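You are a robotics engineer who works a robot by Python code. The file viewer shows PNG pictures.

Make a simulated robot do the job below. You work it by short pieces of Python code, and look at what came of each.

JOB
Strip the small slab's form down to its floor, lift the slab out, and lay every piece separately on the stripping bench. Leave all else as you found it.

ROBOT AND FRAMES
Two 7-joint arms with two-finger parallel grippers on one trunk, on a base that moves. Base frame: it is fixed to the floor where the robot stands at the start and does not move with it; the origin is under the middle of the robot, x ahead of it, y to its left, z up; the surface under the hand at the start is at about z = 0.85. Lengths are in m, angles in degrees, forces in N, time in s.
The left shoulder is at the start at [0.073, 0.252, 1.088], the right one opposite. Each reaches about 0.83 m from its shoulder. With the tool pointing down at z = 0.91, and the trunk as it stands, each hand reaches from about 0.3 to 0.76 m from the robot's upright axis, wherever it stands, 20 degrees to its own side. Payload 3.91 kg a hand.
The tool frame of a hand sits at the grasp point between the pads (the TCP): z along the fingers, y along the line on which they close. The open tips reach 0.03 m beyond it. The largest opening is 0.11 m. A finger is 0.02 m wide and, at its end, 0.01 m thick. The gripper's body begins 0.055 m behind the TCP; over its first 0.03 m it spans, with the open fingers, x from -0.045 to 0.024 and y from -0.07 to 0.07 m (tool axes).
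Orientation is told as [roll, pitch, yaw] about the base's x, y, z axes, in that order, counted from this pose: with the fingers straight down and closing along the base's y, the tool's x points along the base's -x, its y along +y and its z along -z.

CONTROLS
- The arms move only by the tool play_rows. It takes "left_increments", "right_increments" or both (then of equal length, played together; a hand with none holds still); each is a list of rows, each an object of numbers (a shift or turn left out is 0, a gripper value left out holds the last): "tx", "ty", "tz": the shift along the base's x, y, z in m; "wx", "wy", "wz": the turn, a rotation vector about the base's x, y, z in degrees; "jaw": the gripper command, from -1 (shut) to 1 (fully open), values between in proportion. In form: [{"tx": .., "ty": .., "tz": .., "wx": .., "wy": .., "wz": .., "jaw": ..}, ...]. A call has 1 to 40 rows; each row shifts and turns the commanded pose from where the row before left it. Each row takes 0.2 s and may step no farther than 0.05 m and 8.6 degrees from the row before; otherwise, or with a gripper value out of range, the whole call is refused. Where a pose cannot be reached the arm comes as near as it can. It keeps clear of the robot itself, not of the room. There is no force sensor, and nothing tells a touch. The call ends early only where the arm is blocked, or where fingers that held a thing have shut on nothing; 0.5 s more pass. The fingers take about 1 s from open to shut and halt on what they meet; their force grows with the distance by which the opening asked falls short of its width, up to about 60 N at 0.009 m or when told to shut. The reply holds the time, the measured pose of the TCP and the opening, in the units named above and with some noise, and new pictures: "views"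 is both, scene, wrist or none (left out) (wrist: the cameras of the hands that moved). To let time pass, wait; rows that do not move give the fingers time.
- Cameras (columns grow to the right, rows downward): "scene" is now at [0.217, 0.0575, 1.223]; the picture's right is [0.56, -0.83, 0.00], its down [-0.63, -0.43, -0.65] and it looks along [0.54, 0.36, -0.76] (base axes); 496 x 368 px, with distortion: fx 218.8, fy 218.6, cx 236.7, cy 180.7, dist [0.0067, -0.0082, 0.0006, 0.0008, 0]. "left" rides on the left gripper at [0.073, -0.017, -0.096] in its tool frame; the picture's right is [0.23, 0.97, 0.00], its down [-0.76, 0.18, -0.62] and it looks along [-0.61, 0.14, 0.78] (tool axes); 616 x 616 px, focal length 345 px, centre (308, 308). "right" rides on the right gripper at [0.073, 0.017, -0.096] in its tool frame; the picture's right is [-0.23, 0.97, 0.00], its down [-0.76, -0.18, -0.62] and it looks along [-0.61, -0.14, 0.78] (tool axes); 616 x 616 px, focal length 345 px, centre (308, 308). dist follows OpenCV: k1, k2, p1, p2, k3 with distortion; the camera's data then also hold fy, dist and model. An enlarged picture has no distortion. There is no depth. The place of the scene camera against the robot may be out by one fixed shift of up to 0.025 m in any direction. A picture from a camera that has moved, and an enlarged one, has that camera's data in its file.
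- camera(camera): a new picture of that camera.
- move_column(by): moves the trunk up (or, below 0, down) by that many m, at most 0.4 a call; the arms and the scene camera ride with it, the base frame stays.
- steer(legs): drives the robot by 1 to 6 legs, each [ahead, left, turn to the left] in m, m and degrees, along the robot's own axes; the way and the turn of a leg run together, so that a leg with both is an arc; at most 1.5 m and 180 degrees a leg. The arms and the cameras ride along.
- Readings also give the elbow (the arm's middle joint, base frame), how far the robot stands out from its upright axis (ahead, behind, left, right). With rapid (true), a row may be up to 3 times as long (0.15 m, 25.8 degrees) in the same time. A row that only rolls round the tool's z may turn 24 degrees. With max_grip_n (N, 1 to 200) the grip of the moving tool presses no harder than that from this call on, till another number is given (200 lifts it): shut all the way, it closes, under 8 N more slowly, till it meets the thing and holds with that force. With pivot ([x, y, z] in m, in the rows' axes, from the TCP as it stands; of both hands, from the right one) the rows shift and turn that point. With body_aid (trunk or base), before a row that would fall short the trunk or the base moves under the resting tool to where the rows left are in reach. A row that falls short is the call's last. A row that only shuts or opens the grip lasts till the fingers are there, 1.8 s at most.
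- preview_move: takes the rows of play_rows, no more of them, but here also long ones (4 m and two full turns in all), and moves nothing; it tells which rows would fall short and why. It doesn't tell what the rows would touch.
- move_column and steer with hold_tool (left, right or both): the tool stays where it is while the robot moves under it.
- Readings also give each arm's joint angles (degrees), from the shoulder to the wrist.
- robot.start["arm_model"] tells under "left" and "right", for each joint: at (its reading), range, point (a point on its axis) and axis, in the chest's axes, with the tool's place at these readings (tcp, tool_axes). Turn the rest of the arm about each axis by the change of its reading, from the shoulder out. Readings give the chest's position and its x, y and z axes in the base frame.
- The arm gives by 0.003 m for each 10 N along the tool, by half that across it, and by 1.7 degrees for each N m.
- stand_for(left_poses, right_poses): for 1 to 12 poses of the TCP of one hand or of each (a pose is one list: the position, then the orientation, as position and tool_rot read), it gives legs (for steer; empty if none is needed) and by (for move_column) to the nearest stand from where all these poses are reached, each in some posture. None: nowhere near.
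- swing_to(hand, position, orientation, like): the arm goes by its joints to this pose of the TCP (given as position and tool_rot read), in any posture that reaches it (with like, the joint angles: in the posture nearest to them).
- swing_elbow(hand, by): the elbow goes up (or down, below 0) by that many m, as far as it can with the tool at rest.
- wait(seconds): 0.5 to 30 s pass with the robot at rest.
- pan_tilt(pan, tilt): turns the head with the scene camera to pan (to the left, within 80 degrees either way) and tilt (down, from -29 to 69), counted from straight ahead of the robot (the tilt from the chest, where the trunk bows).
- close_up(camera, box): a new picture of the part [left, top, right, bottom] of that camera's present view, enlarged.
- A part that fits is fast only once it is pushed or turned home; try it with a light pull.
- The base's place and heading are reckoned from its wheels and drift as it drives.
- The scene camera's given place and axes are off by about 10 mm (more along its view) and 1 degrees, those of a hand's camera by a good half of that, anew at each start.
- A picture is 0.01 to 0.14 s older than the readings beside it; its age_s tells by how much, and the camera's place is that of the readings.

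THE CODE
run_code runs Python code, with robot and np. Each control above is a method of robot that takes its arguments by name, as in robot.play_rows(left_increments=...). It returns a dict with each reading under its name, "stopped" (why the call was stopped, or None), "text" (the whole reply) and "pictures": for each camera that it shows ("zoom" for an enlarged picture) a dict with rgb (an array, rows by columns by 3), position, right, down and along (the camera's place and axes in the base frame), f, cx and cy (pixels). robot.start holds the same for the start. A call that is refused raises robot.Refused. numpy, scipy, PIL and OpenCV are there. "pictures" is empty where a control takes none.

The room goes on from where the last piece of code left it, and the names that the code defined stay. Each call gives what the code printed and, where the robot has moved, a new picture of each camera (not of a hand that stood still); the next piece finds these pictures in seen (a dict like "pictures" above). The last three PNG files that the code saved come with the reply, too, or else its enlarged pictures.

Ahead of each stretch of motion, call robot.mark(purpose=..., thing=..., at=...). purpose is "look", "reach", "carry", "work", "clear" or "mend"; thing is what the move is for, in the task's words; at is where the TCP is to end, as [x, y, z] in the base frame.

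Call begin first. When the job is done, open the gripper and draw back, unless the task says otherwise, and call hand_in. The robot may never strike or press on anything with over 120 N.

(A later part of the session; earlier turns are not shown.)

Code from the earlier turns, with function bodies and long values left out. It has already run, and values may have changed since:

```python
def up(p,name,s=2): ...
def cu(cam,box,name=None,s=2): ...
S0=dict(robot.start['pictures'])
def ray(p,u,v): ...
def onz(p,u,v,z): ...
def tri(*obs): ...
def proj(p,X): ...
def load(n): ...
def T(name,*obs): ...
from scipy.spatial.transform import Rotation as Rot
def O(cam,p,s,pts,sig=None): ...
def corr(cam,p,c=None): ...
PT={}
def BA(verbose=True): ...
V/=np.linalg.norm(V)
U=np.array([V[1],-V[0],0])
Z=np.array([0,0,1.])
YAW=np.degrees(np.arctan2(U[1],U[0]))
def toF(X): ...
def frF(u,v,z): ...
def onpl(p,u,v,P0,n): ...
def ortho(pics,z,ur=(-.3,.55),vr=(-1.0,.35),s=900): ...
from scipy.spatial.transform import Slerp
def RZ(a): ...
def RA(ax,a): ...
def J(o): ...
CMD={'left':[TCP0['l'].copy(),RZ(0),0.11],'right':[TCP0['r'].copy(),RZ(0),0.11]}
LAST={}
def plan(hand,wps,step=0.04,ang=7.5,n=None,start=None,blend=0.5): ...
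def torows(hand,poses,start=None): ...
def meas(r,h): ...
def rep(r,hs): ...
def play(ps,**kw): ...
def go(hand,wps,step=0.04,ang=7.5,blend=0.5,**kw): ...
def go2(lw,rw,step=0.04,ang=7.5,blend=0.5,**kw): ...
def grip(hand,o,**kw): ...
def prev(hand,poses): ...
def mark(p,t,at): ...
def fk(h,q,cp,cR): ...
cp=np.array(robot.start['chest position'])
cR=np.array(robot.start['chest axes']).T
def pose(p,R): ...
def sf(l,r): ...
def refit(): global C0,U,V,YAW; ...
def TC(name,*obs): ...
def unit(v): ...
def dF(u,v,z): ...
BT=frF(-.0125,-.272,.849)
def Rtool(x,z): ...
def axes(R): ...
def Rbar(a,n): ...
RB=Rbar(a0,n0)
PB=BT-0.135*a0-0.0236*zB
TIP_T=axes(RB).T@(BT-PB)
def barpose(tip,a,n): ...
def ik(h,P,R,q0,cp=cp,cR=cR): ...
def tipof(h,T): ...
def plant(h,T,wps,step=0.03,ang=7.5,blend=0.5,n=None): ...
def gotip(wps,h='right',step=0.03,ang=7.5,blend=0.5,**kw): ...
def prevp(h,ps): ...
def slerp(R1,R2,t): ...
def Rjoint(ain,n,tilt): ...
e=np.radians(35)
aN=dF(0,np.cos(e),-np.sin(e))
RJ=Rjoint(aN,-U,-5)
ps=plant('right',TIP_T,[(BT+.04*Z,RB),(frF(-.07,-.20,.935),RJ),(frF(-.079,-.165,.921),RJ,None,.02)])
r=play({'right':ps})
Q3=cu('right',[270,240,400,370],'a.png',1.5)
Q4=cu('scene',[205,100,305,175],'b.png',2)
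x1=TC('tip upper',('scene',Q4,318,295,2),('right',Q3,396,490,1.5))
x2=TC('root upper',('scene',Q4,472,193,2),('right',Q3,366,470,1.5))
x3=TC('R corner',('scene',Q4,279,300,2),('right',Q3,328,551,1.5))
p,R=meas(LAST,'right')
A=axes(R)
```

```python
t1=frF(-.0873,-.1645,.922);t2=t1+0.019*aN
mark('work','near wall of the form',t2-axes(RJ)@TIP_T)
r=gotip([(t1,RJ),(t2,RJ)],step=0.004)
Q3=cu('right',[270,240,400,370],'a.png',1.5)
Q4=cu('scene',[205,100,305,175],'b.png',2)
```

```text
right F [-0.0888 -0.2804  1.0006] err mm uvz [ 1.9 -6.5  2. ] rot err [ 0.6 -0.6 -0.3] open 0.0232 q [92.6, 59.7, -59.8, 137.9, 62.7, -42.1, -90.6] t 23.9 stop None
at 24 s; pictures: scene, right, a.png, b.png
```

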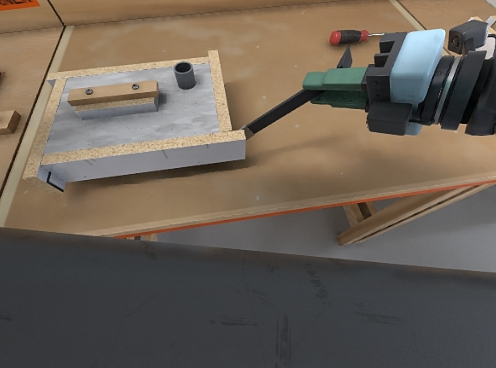

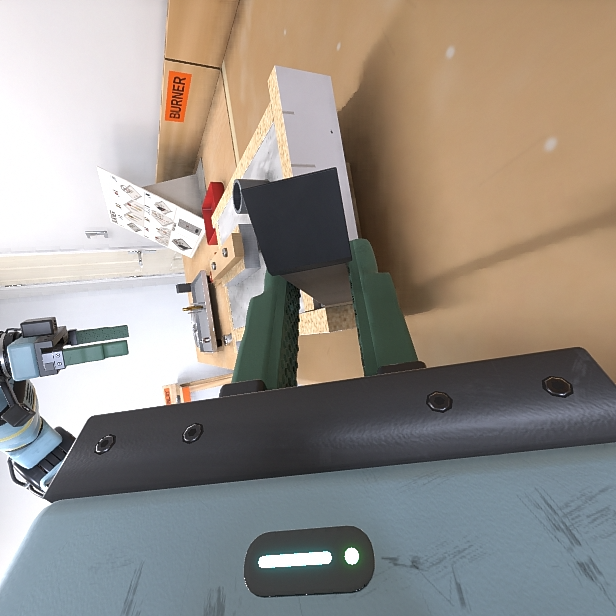

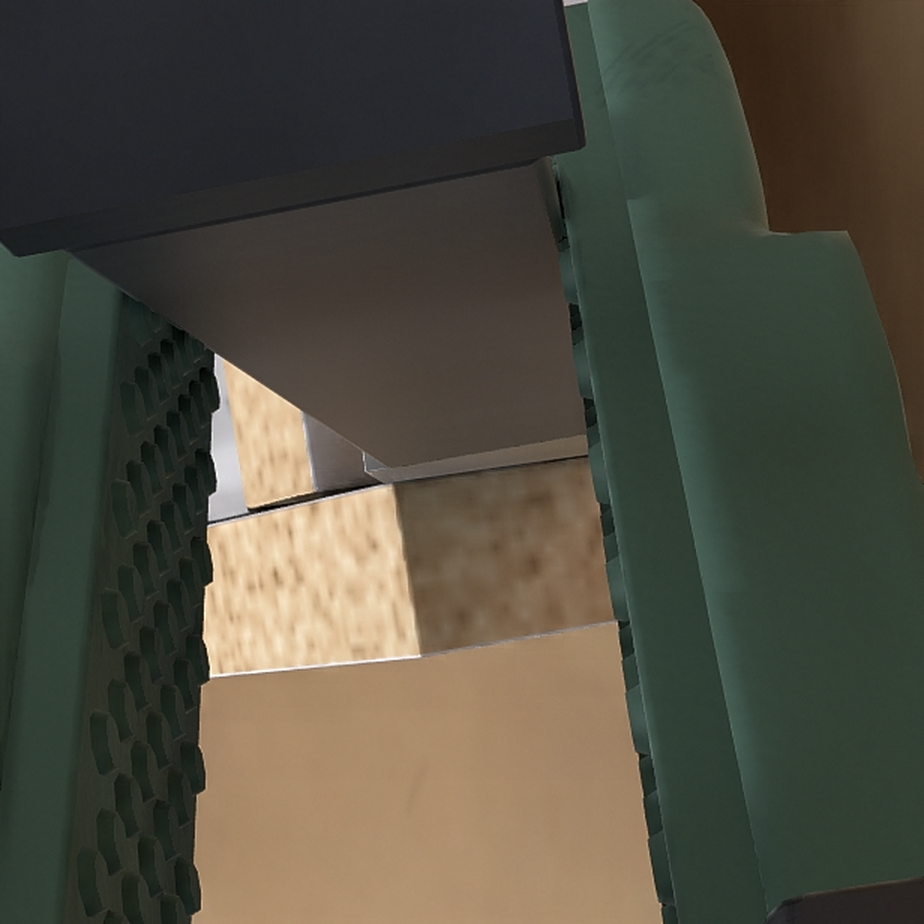

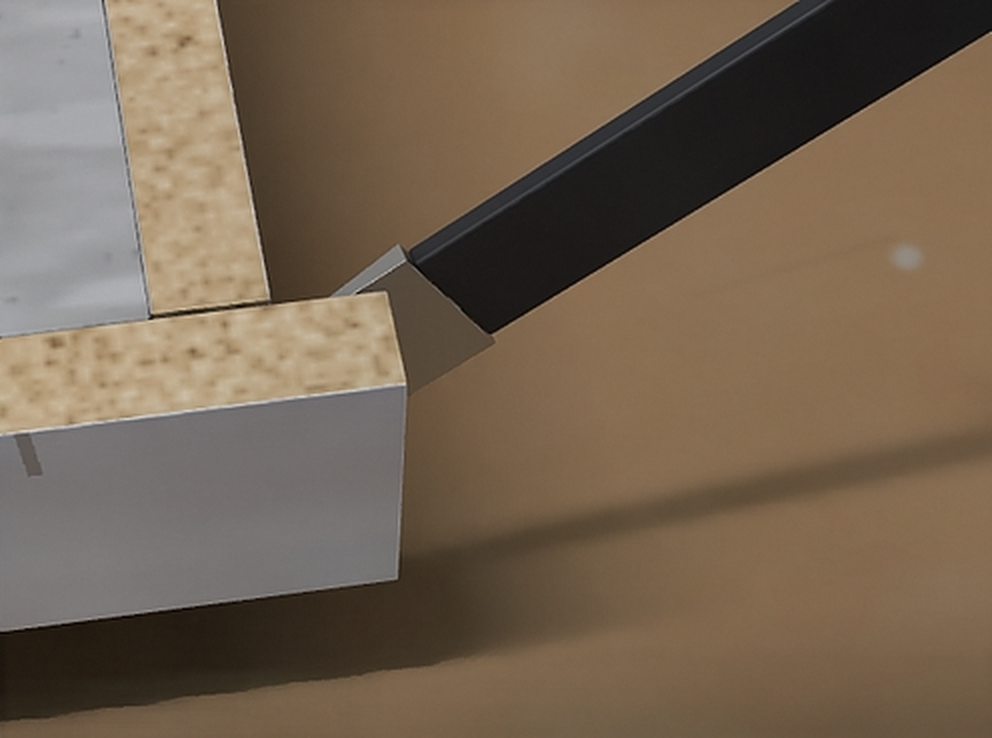

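```python
y2=TC('root upper',('scene',Q4,406,258,2),('right',Q3,366,470,1.5))
y3=TC('R corner',('scene',Q4,269,300,2),('right',Q3,315,491,1.5))
y4=TC('ear inner',('scene',Q4,387,292,2),('right',Q3,394,484,1.5))
p,R=meas(LAST,'right');A2_=axes(R)
print('tip rel R corner',toF(y2+A2_@A.T@(x1-x2))-toF(y3),'before',toF(x1)-toF(x3))
print('from pose',toF(p+A2_@np.array([-0.0957,-0.0141,0.1179])))
```

```text
root upper [-0.0833 -0.1715  0.9433] [0.0009, 0.0009]
R corner [-0.084  -0.1496  0.9385] [0.0011, 0.0011]
ear inner [-0.0852 -0.1682  0.9383] [0.0011, 0.0011]
tip rel R corner [-0.001   0.0028 -0.0118] before [ 0.0057 -0.007  -0.0066]
from pose [-0.0849 -0.1471  0.9265]
at 24 s; pictures: none, as the robot has not moved
```

```python
for a in (4,6,8,10,12):
    print(a,end=' ');prevp('right',plant('right',TIP_T,[(t2,RZ(-a)*RJ)],ang=2))
ps=plant('right',TIP_T,[(t2,RZ(-6)*RJ)],ang=2)
mark('work','near wall of the form',ps[-1][0])
r=play({'right':ps})
Q3=cu('right',[270,240,400,370],'a.png',1.5)
Q4=cu('scene',[205,100,305,175],'b.png',2)
```

```text
4 4 every row is in reach
6 5 every row is in reach
8 6 every row is in reach
10 7 right hand would fall short: row 5, 6 (row 5: joint 4 at its end (1 is at the shoulder); short by 0.004 m and 1.0 degrees; the last pose is in reach with the trunk moved by 0.05 m; with body_aid the robot looks for a place from which the rows are in reach)
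12 8 right hand would fall short: row 5, 6, 7 (row 5: joint 4 at its end (1 is at the shoulder); short by 0.003 m and 1.0 degrees; the last pose is in reach with the trunk moved by 0.1 m; with body_aid the robot looks for a place from which the rows are in reach)
right F [-0.1042 -0.2745  0.9994] err mm uvz [-0.4 -1.7  0.8] rot err [0.2 0.  0.2] open 0.0232 q [90.5, 58.4, -58.4, 143.3, 51.8, -49.2, -78.0] t 25.3 stop None
at 25 s; pictures: scene, right, a.png, b.png
```

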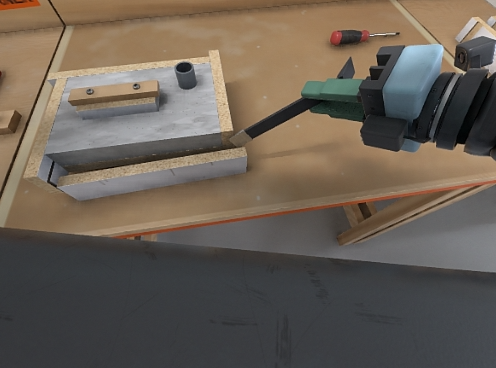

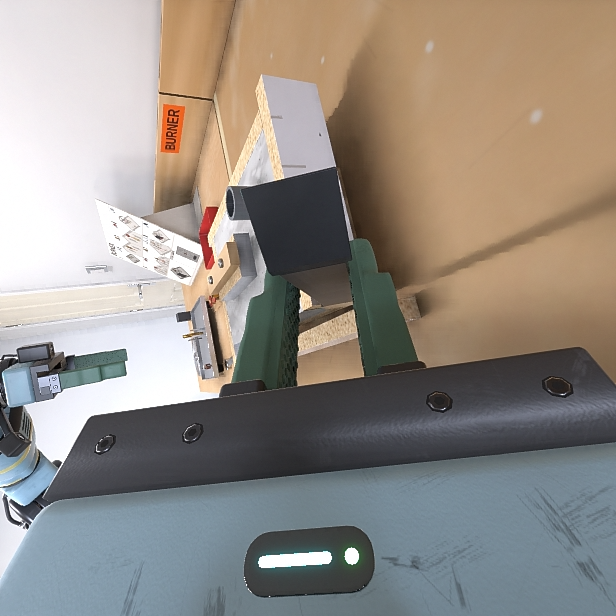

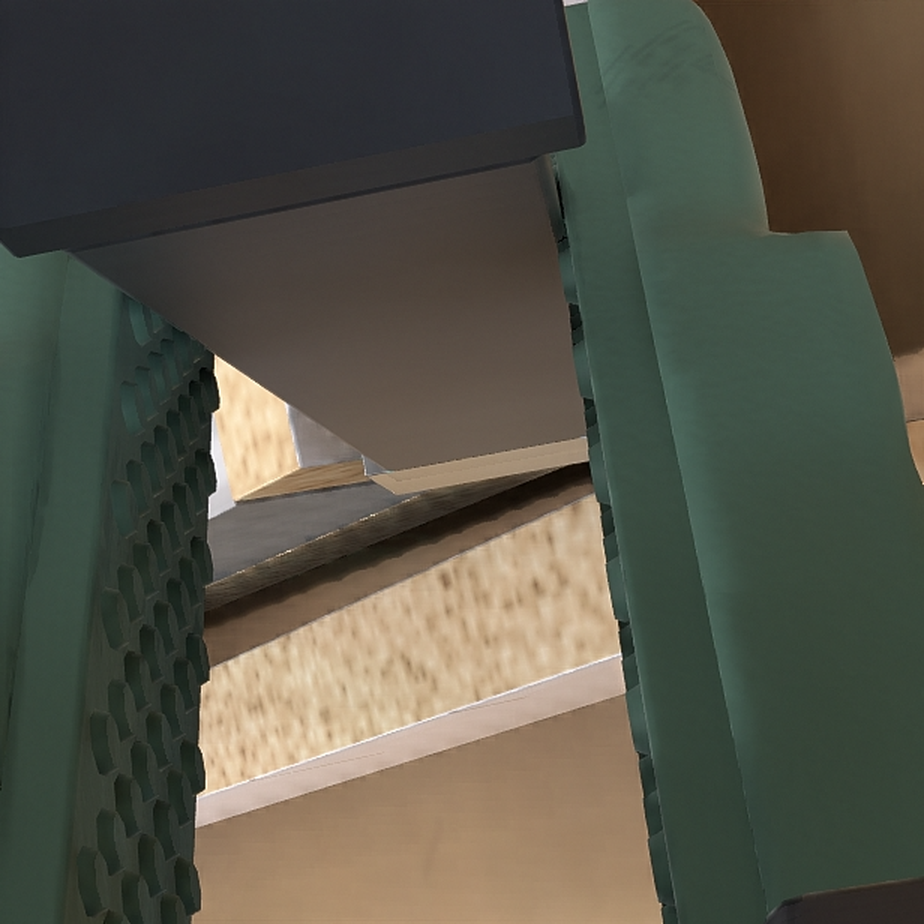

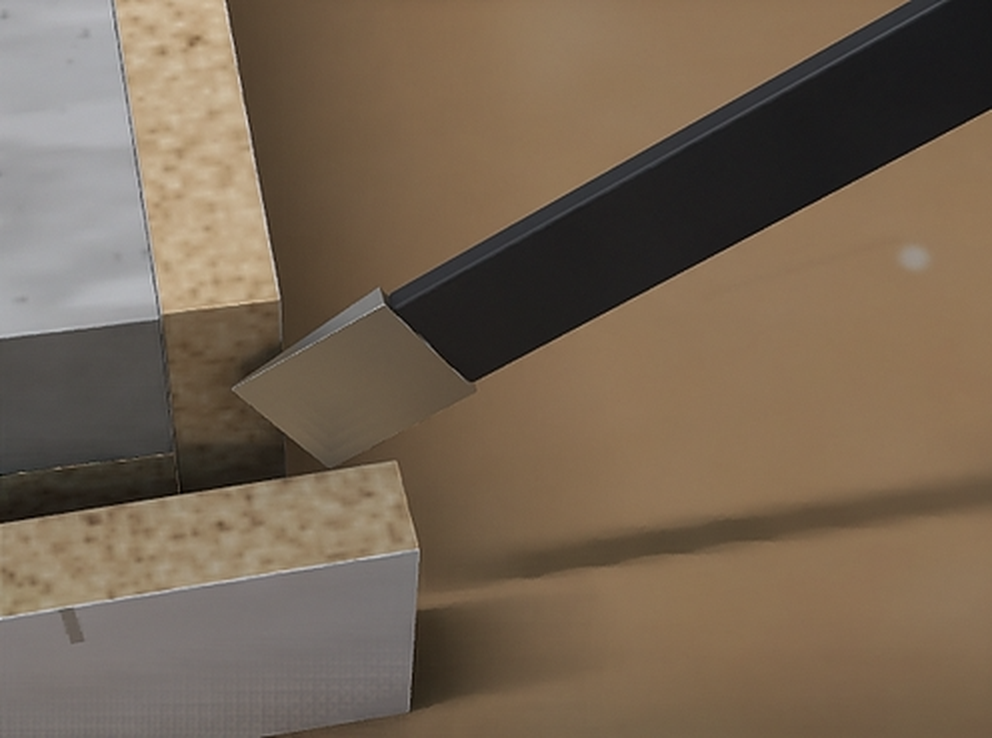

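```python
N1=cu('scene',[10,110,150,215],'a.png',2.5)
N2=cu('scene',[130,100,270,205],'b.png',2.5)
N3=cu('left',[0,0,260,260],'c.png',1.5)
```

```text
at 25 s; pictures: a.png, b.png, c.png
```

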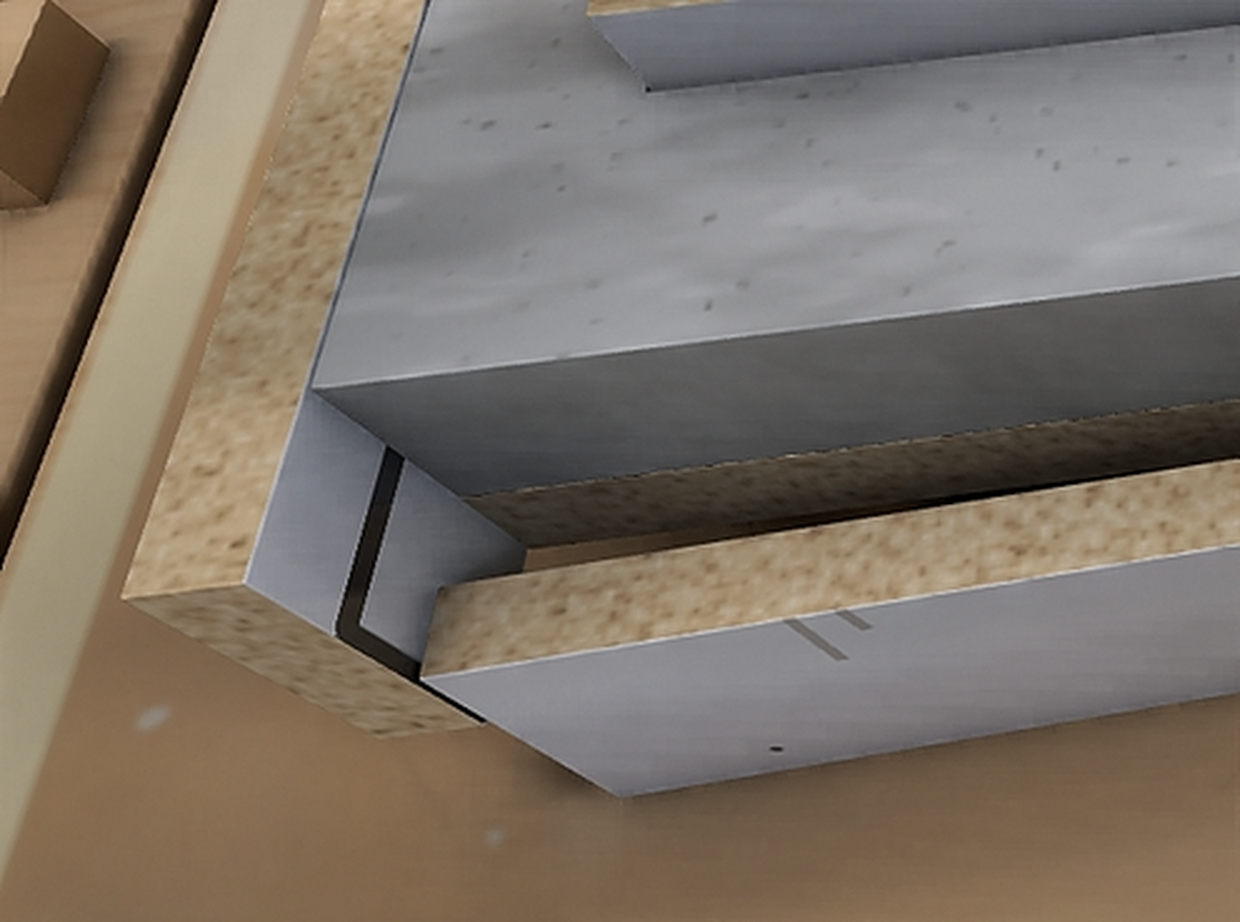

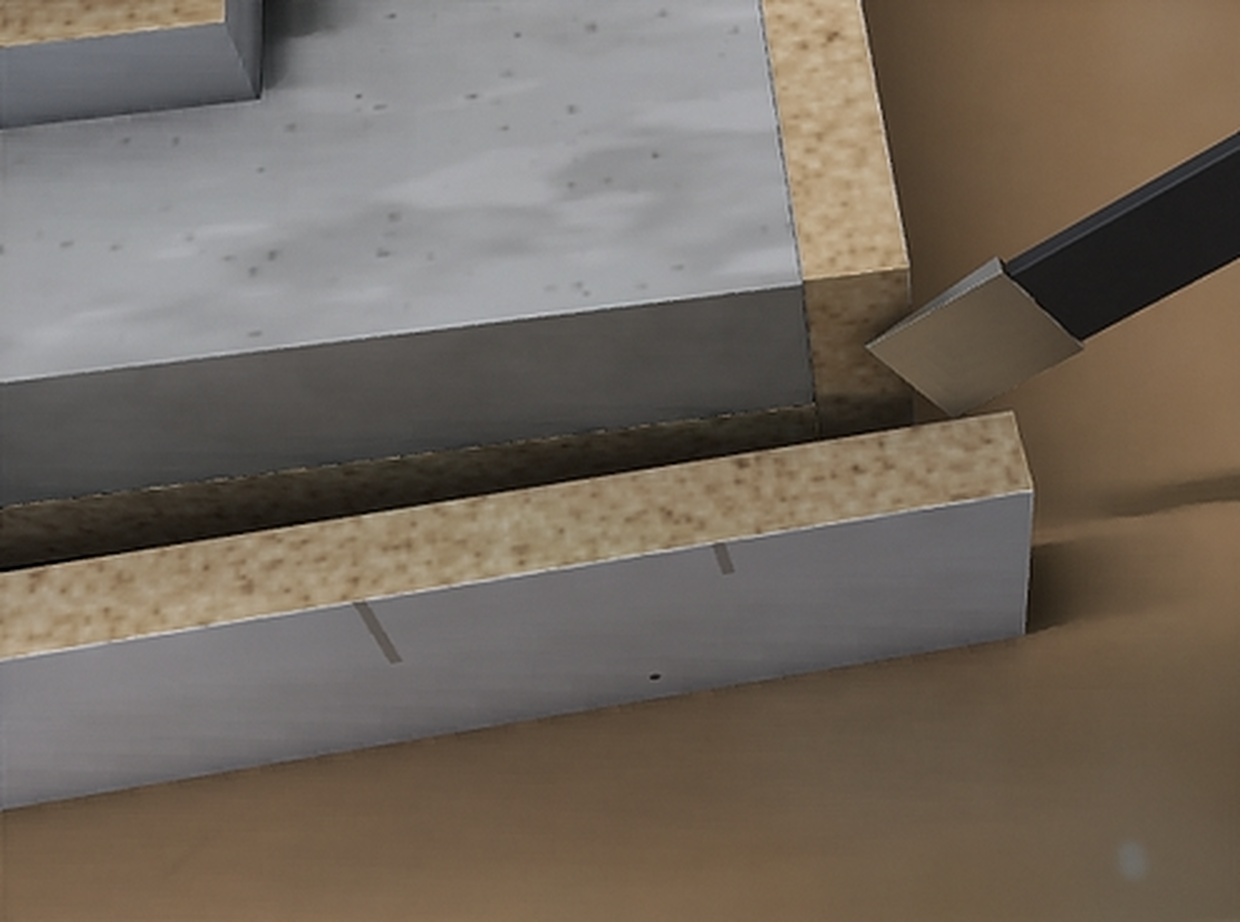

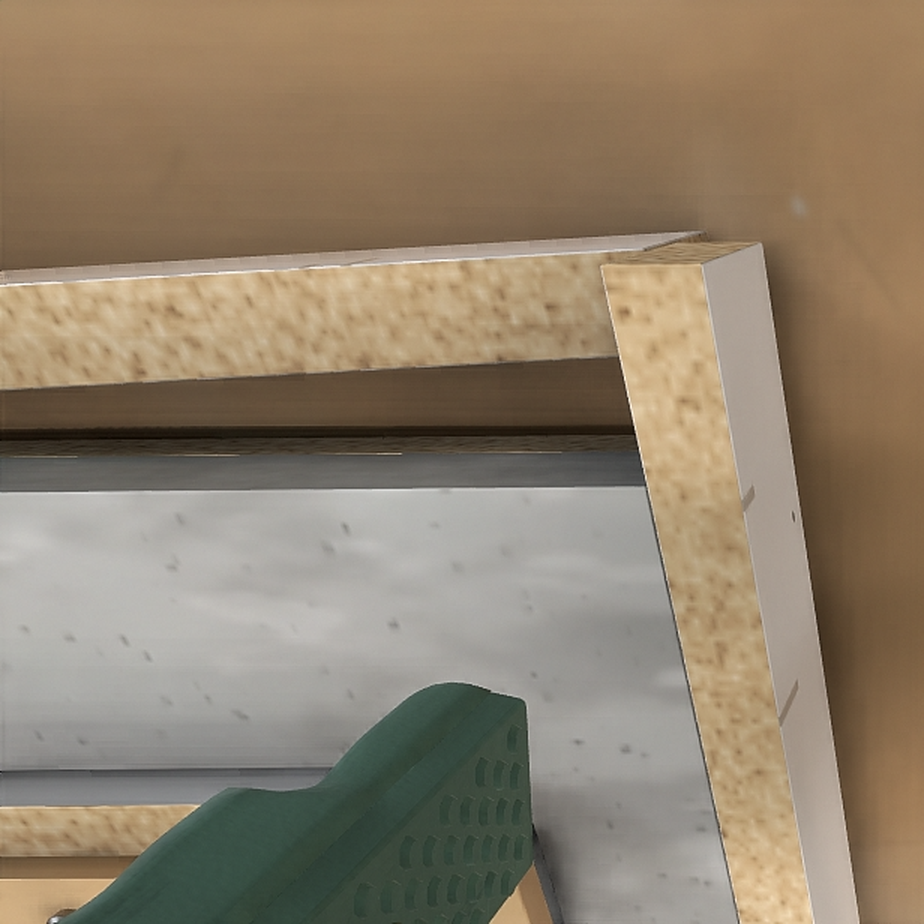

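```python
RR=RZ(YAW)
mark('reach','left wall of the form',frF(-.107,.139,.9375))
r=go('left',[(frF(-.107,.139,.985),RR,.05)])
L1=cu('left',[170,110,430,370],'a.png',1.5)
l1=corr('left',L1)
for n in ('t_Lno','t_Lni','b_Lno','t_snl'): print(n,toF(PT[n]),proj(l1,PT[n])*1.5)
```

```text
left F [-0.1073  0.1366  0.9845] err mm uvz [-0.3 -2.4 -0.5] rot err [-0.1 -0.1  0.1] open 0.049 q [16.3, 122.3, 23.6, 139.6, 115.9, -70.7, 69.8] t 27.1 stop None
t_Lno [-0.1216  0.149   0.937 ] [542.0433 355.2543]
t_Lni [-0.1218  0.1303  0.9371] [390.5842 319.0538]
b_Lno [-0.1216  0.1486  0.8838] [527.1274 219.3437]
t_snl [-0.0845  0.1294  0.9371] [334.8639 577.1179]
at 27 s; pictures: scene, left, a.png
```

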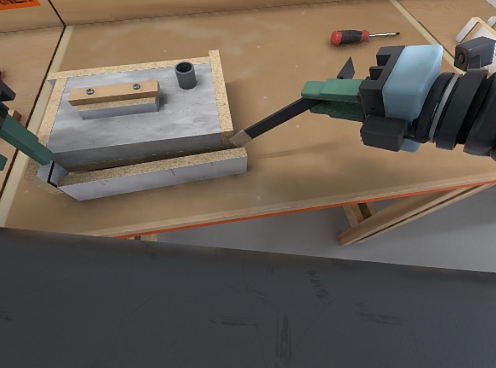

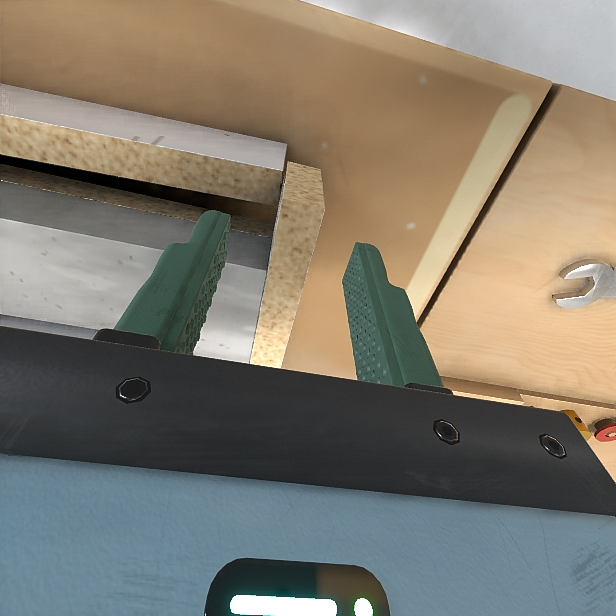

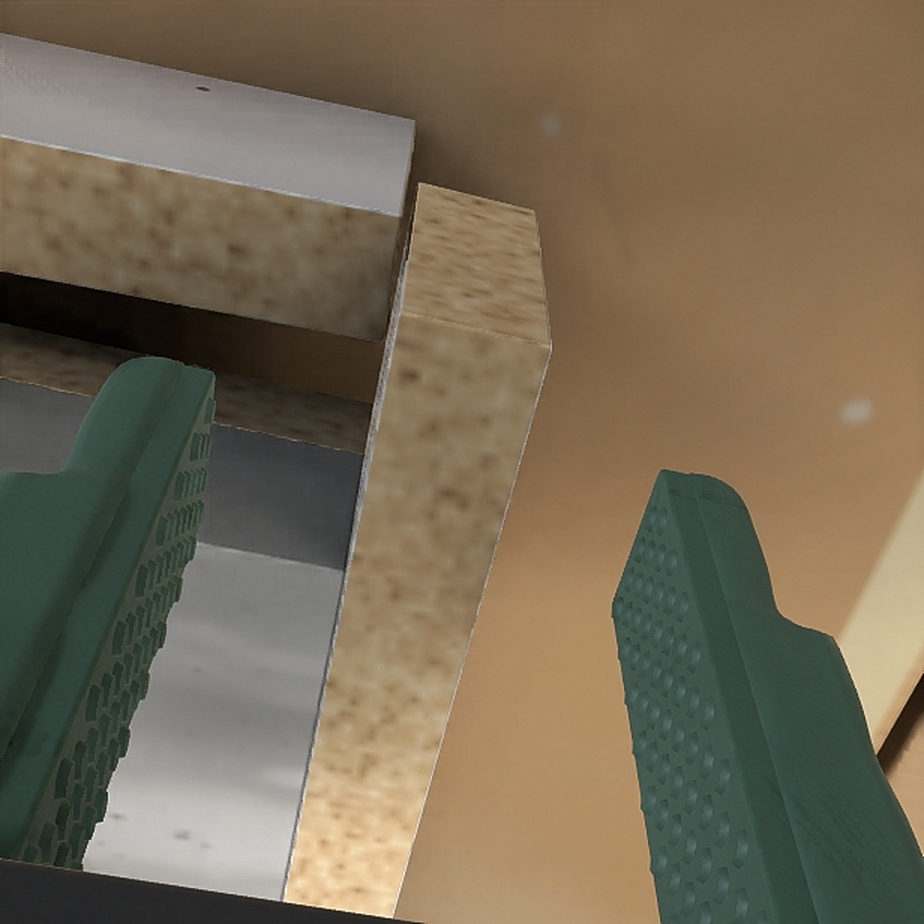

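```python
r=go('left',[(frF(-.107,.141,.937),RR,.04)],step=0.025)
r=grip('left',0)
mark('work','left wall of the form',frF(-.107,.151,.937))
r=go('left',[(frF(-.107,.151,.937),RR,0)],step=0.003)
L2=cu('left',[170,110,430,370],'a.png',1.5)
```

```text
left F [-0.1089  0.1408  0.9378] err mm uvz [-1.9 -0.2  0.8] rot err [-0.  -0.1 -0. ] open 0.0408 q [10.0, 122.3, 19.7, 141.8, 106.7, -64.3, 73.2] t 28.4 stop None
left F [-0.1072  0.1405  0.9373] err mm uvz [-0.2 -0.5  0.3] rot err [-0.1 -0.1 -0. ] open 0.0184 q [10.0, 122.3, 19.8, 141.8, 106.8, -64.3, 73.2] t 28.9 stop None
left F [-0.1073  0.1407  0.9372] err mm uvz [ -0.3 -10.3   0.2] rot err [-0.2  0.  -0.1] open 0.0184 q [11.0, 121.4, 18.8, 142.0, 106.4, -64.6, 72.6] t 30.2 stop None
at 30 s; pictures: scene, right, left, a.png
```

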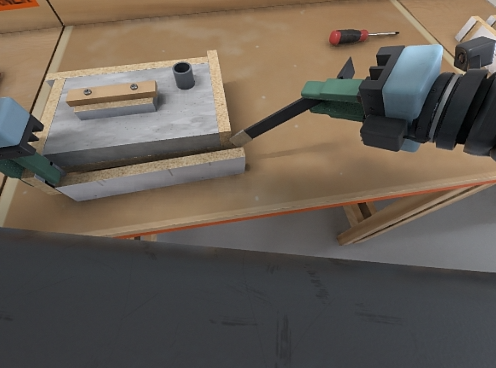

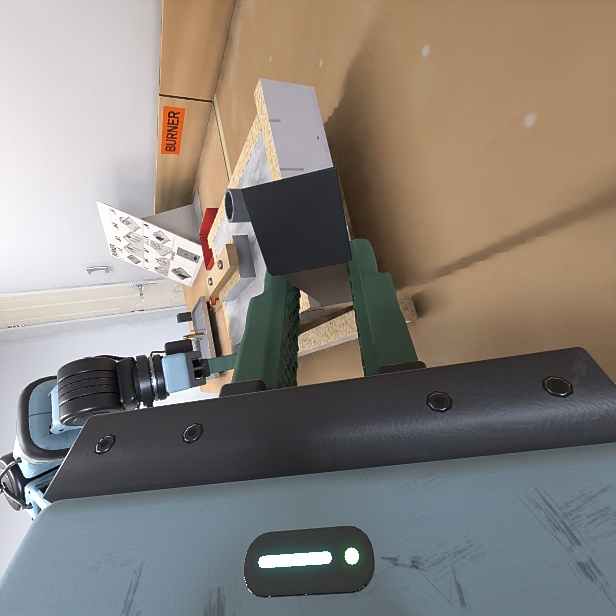

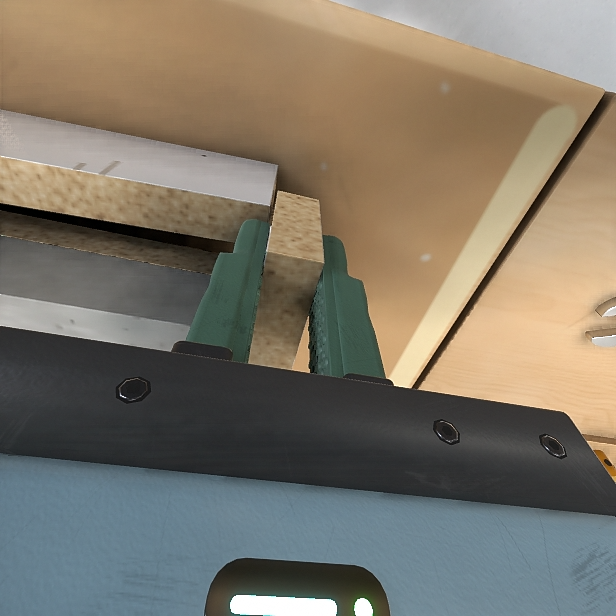

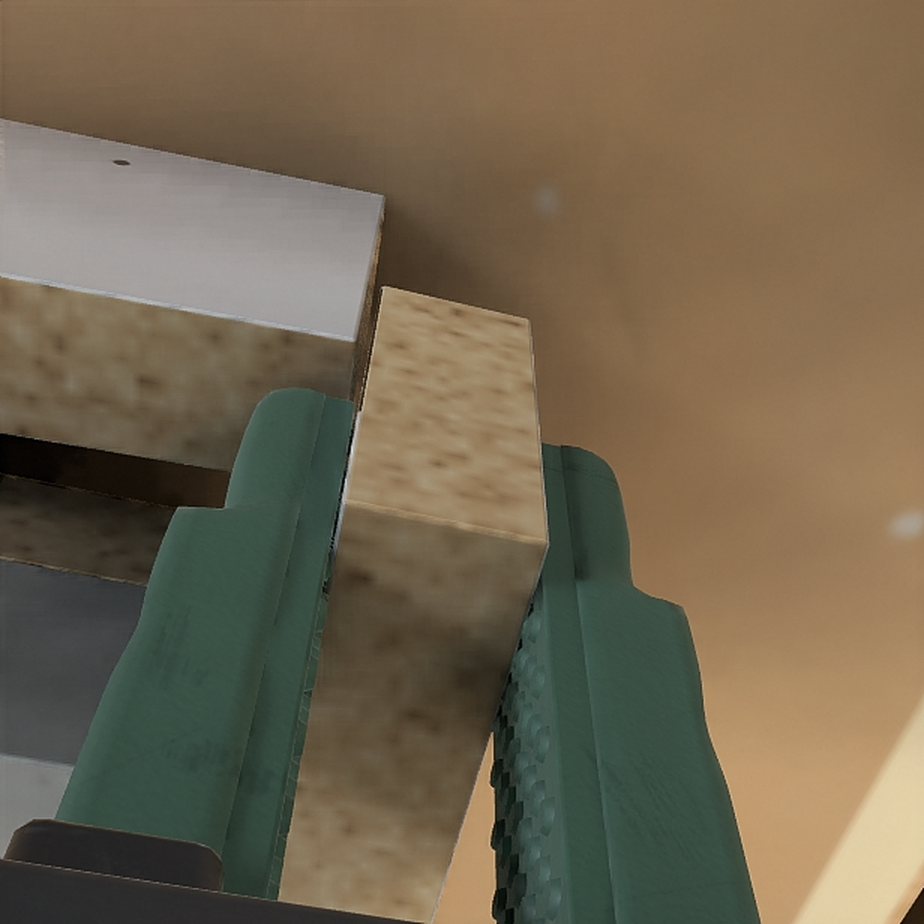

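```python
print(LAST['chest position'],LAST['chest axes'],toF(LAST['right_position']))
mark('work','left wall of the form',frF(-.107,.156,.937))
r=go('left',[(frF(-.107,.156,.937),RR,0)],step=0.002)
print(r['chest position'],r['chest axes'],toF(r['right_position']))
```

```text
[0.0577, -0.0036, 1.0983] [[0.8604, 0.0008, -0.5097], [0.0008, 1.0, 0.003], [0.5097, -0.0029, 0.8604]] [-0.1017 -0.2769  0.9979]
left F [-0.1084  0.1568  0.938 ] err mm uvz [-1.4  0.8  1. ] rot err [ 0.   0.1 -0. ] open 0.0184 q [13.6, 118.2, 16.6, 141.9, 105.8, -67.7, 70.8] t 31.7 stop None
[0.0554, 0.0, 1.0973] [[0.8605, 0.0, -0.5095], [-0.0003, 1.0, -0.0004], [0.5095, 0.0005, 0.8605]] [-0.1035 -0.273   0.9986]
at 32 s; pictures: scene, right, left
```

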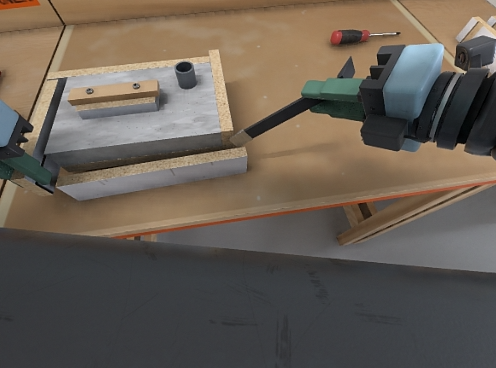

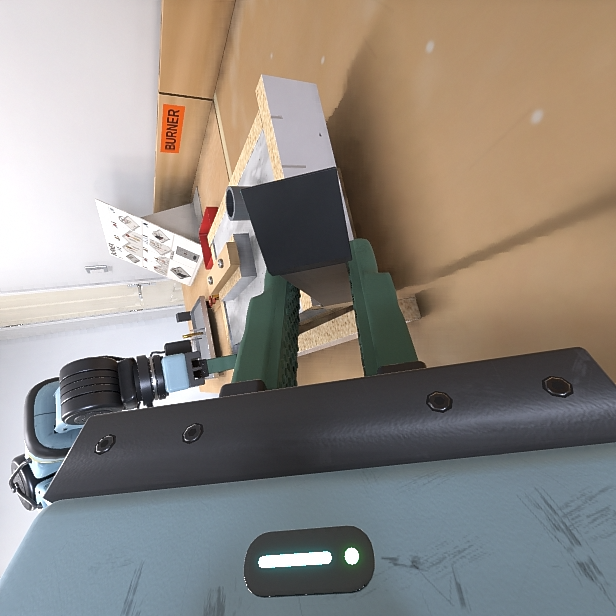

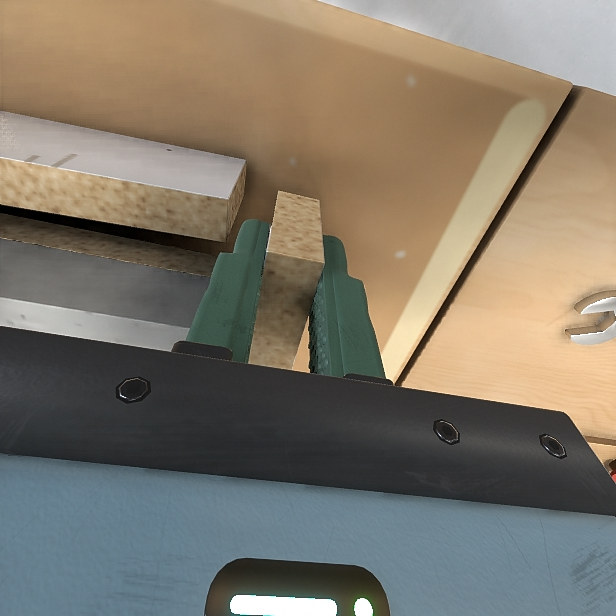

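```python
ZG=0.8485
l0=corr('left',S0['left'])
for n,(u,v,z) in {'wrench jaw':(456,120,.855),'wrench jaw2':(460,148,.855),'strip nl':(366,256,.862),'strip fl':(365,291,.862),'tray':(418,382,.875),'tray2':(541,325,.875),'card':(547,356,.85)}.items(): print(n,toF(onz(l0,u,v,z)))
s0=corr('scene',S0['scene']);print('card',toF(onz(s0,111,87,.85)),toF(onz(s0,24,70,.85)))
def lay(pv,out,Rup,a,th,s=0,dz=0,half=0.0092):
    """TCP pose with the wall's lower outer edge at pv, tipped th toward out; a = TCP height on the wall"""
    t=np.radians(th);h=out*np.sin(t)+Z*np.cos(t);m=-out*np.cos(t)+Z*np.sin(t)
    return np.array(pv)+(a+s)*h+half*m+dz*Z,RA(np.cross(Z,out),th)*Rup
pvL=frF(-.12,.183,ZG);aL=.9372-.8838
wl=[(frF(-.113,.185,.93),RA(U,-12)*RR,0),(*lay(pvL,V,RR,aL,53,dz=.012),0),(*lay(pvL,V,RR,aL,53,dz=.001),0,.008)]
ps=plan('left',wl);prevp('left',ps)
print(ik('left',ps[-1][0],ps[-1][1],np.array(LAST['left_joint angles'])))
```

```text
wrench jaw [-0.0787  0.3571  0.855 ]
wrench jaw2 [-0.0546  0.367   0.855 ]
strip nl [0.0583 0.2865 0.862 ]
strip fl [0.1075 0.2898 0.862 ]
tray [0.265  0.3813 0.875 ]
tray2 [0.1548 0.5188 0.875 ]
card [0.2384 0.575  0.85  ]
card [0.2409 0.5828 0.85  ] [0.2379 1.0002 0.85  ]
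11 every row is in reach
(array([ 61., 115., -65., 127., 162., -46., -20.]), 0.0, array([-0.3426,  0.4713,  1.1924]))
at 32 s; pictures: scene
```

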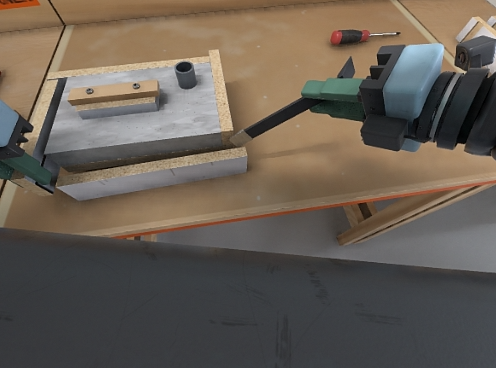

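```python
mark('carry','left wall of the form',ps[-1][0])
r=play({'left':ps})
L2=cu('left',[120,60,480,420],'a.png',1.5)
```

```text
left F [-0.1206  0.2194  0.8894] err mm uvz [-0.6 -0.7  0.4] rot err [-0.  -0.1 -0. ] open 0.0184 q [80.6, 112.4, -78.6, 126.6, 150.9, -49.4, -9.6] t 34.6 stop None
at 35 s; pictures: scene, left, a.png
```

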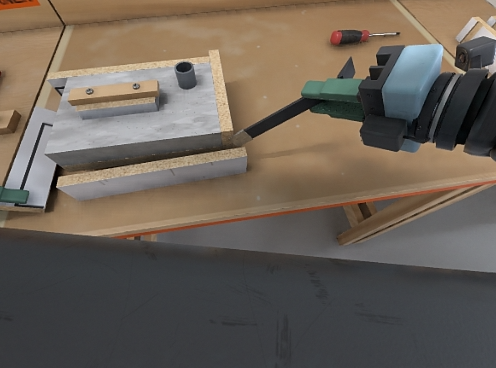

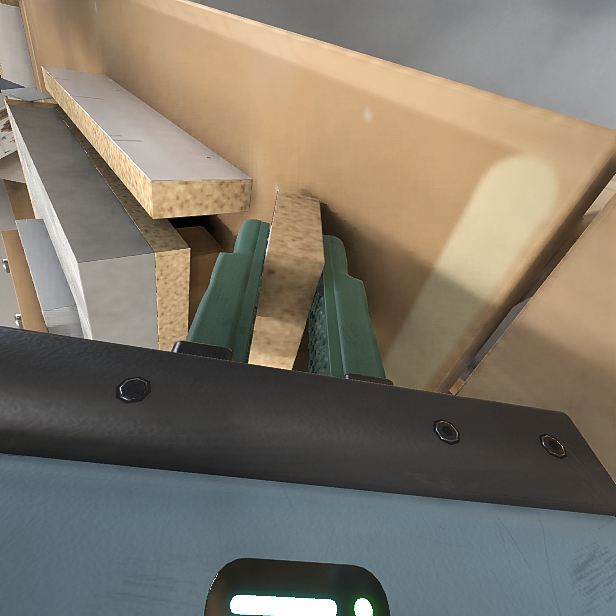

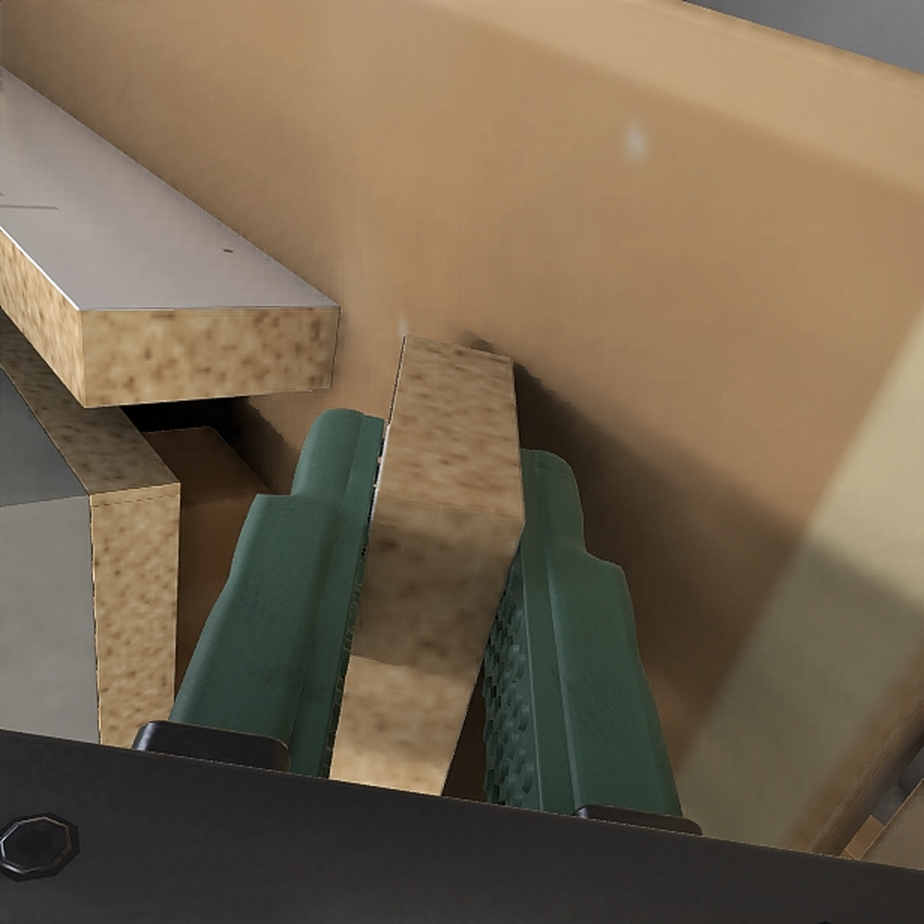

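```python
def letdown(h,pv,out,Rup,a,th=53,smax=0.036):
    k=1/np.tan(np.radians(th))
    ps=[(*lay(pv,out,Rup,a,th,s=s,dz=.001),0.0184+2*(k*s+0.002)) for s in np.linspace(0,smax,7)]
    ps.append((ps[-1][0]+0.004*out+0.012*Z,ps[-1][1],ps[-1][2]));ps.append((ps[-1][0]+0.02*Z,ps[-1][1],ps[-1][2]))
    return ps
ps=letdown('left',pvL,V,RR,aL);prevp('left',ps)
mark('clear','left wall of the form',ps[-1][0])
r=play({'left':ps})
```

```text
9 every row is in reach
left F [-0.1215  0.2516  0.9429] err mm uvz [-1.5 -1.3  0.3] rot err [0.  0.  0.1] open 0.0762 q [83.0, 118.7, -73.1, 124.0, 154.7, -60.0, -8.0] t 37.1 stop None
at 37 s; pictures: scene, left
```

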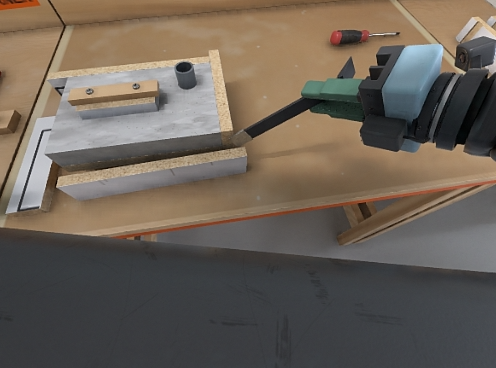

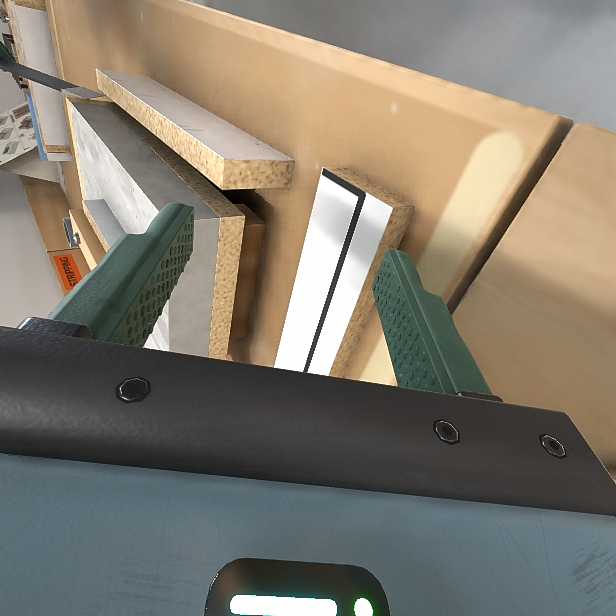

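```python
RF=RZ(YAW-90)
ps=plan('left',[(frF(-.04,.22,.99),slerp(CMD['left'][1],RF,.35),.065),(frF(.0945,.151,.985),RF,.05)]);prevp('left',ps)
mark('reach','far wall of the form',frF(.0945,.151,.937))
r=play({'left':ps})
L1=cu('left',[170,110,430,370],'a.png',1.5)
l1=corr('left',L1)
for n in ('t_Flo','t_Fli','t_sfl'): print(n,toF(PT[n]),proj(l1,PT[n])*1.5)
```

```text
16 every row is in reach
left F [0.0942 0.1507 0.986 ] err mm uvz [-0.3 -0.3  1. ] rot err [0.2 0.  0.1] open 0.05 q [116.6, 57.2, -69.6, 96.0, 89.4, -107.3, -37.9] t 40.7 stop None
t_Flo [0.1044 0.1662 0.9371] [548.9056 315.791 ]
t_Fli [0.0859 0.1669 0.937 ] [397.5636 275.0084]
t_sfl [0.0852 0.1293 0.9372] [342.2024 545.5529]
at 41 s; pictures: scene, left, a.png
```

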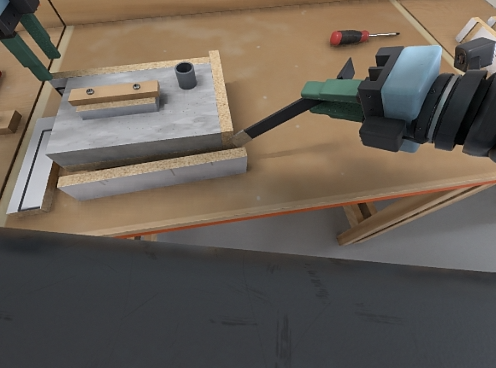

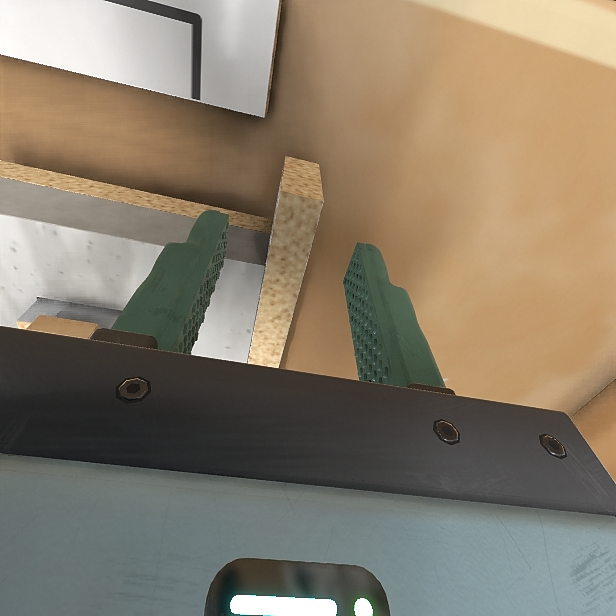

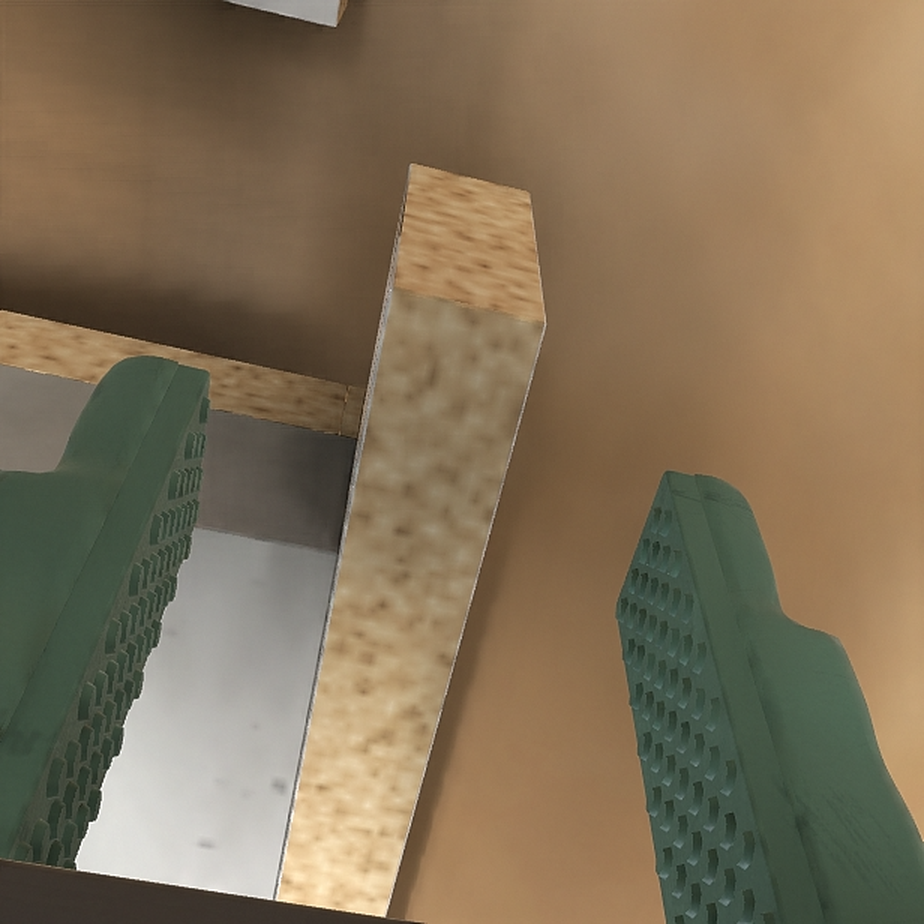

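```python
r=go('left',[(frF(.0948,.150,.937),RF,.04)],step=0.025)
r=grip('left',0)
mark('work','far wall of the form',frF(.109,.150,.937))
r=go('left',[(frF(.109,.150,.937),RF,0)],step=0.003)
print(r['chest position'],toF(r['right_position']))
```

```text
left F [0.0955 0.1497 0.9373] err mm uvz [ 0.7 -0.3  0.3] rot err [0.1 0.  0.1] open 0.0412 q [111.1, 58.1, -70.6, 97.4, 86.5, -102.0, -38.1] t 41.8 stop None
left F [0.0959 0.1498 0.9373] err mm uvz [ 1.1 -0.2  0.3] rot err [-0.  -0.2 -0. ] open 0.0183 q [111.1, 58.2, -70.6, 97.5, 86.4, -101.9, -38.0] t 42.6 stop None
left F [0.0948 0.1482 0.9375] err mm uvz [-14.2  -1.8   0.5] rot err [ 0.   0.2 -0.1] open 0.0183 q [110.9, 57.4, -70.6, 96.0, 86.3, -102.0, -39.0] t 44.2 stop None
[0.0517, -0.0001, 1.0995] [-0.106  -0.2728  1.001 ]
at 44 s; pictures: scene, right, left
```

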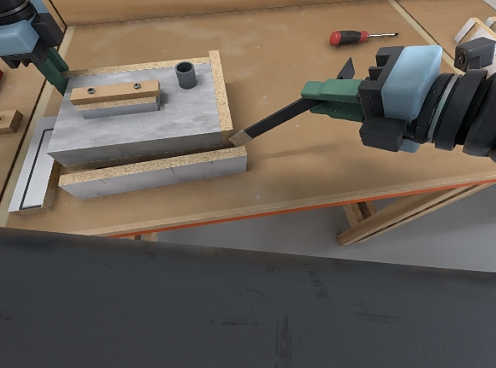

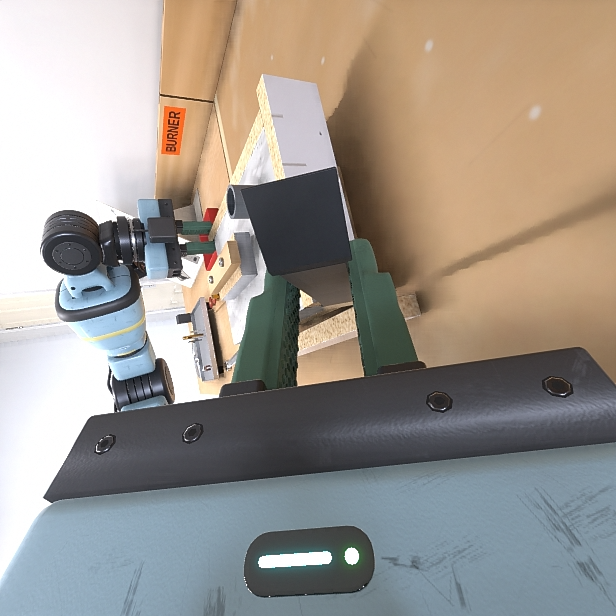

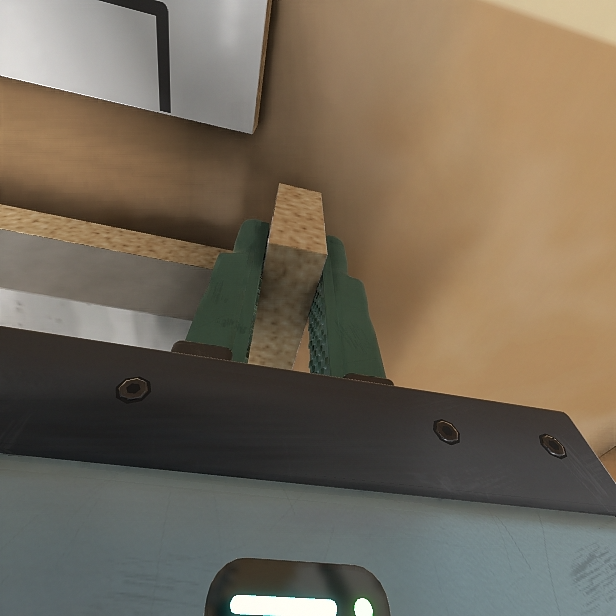

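```python
d=fk('left',[110.9,57.4,-70.6,96.0,86.3,-102.0,-39.0],cp,cR)[0]-fk('left',[111.1,58.2,-70.6,97.5,86.4,-101.9,-38.0],cp,cR)[0];print('trunk give',d@U,d@V,d[2])
mark('work','far wall of the form',frF(.1117,.150,.937))
r=go('left',[(frF(.1117,.1495,.937),RF,0)],step=0.001)
print(r['chest position'],toF(r['right_position']))
```

```text
trunk give 0.004229248213955021 -0.0010801358935116016 -0.0025203004527852846
left F [0.0949 0.1482 0.9375] err mm uvz [-16.8  -1.3   0.5] rot err [ 0.   0.3 -0.1] open 0.0183 q [110.9, 57.3, -70.6, 95.7, 86.3, -102.1, -39.1] t 45.3 stop None
[0.0514, -0.0004, 1.0988] [-0.1076 -0.2736  1.0015]
at 45 s; pictures: scene
```

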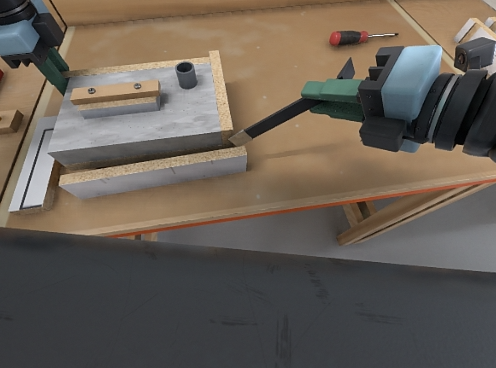

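```python
d=fk('left',[11.0,121.4,18.8,142.0,106.4,-64.6,72.6],cp,cR)[0]-fk('left',[10.0,122.3,19.8,141.8,106.8,-64.3,73.2],cp,cR)[0];print('L trunk give',d@U,d@V,d[2])
mark('work','far wall of the form',frF(.115,.1495,.937))
r=go('left',[(frF(.115,.1495,.937),RF,0)],step=0.001)
print(r['chest position'],toF(r['right_position']))
```

```text
L trunk give -0.0003032563670692586 0.0030524126168489157 -0.00022465723020681505
left F [0.114  0.1472 0.9371] err mm uvz [-1.  -2.3  0.1] rot err [ 0.5  0.1 -0. ] open 0.0183 q [111.6, 55.5, -70.8, 92.4, 85.0, -102.4, -40.7] t 46.8 stop None
[0.0553, 0.0001, 1.098] [-0.1034 -0.2732  0.9985]
at 47 s; pictures: scene, right, left
```

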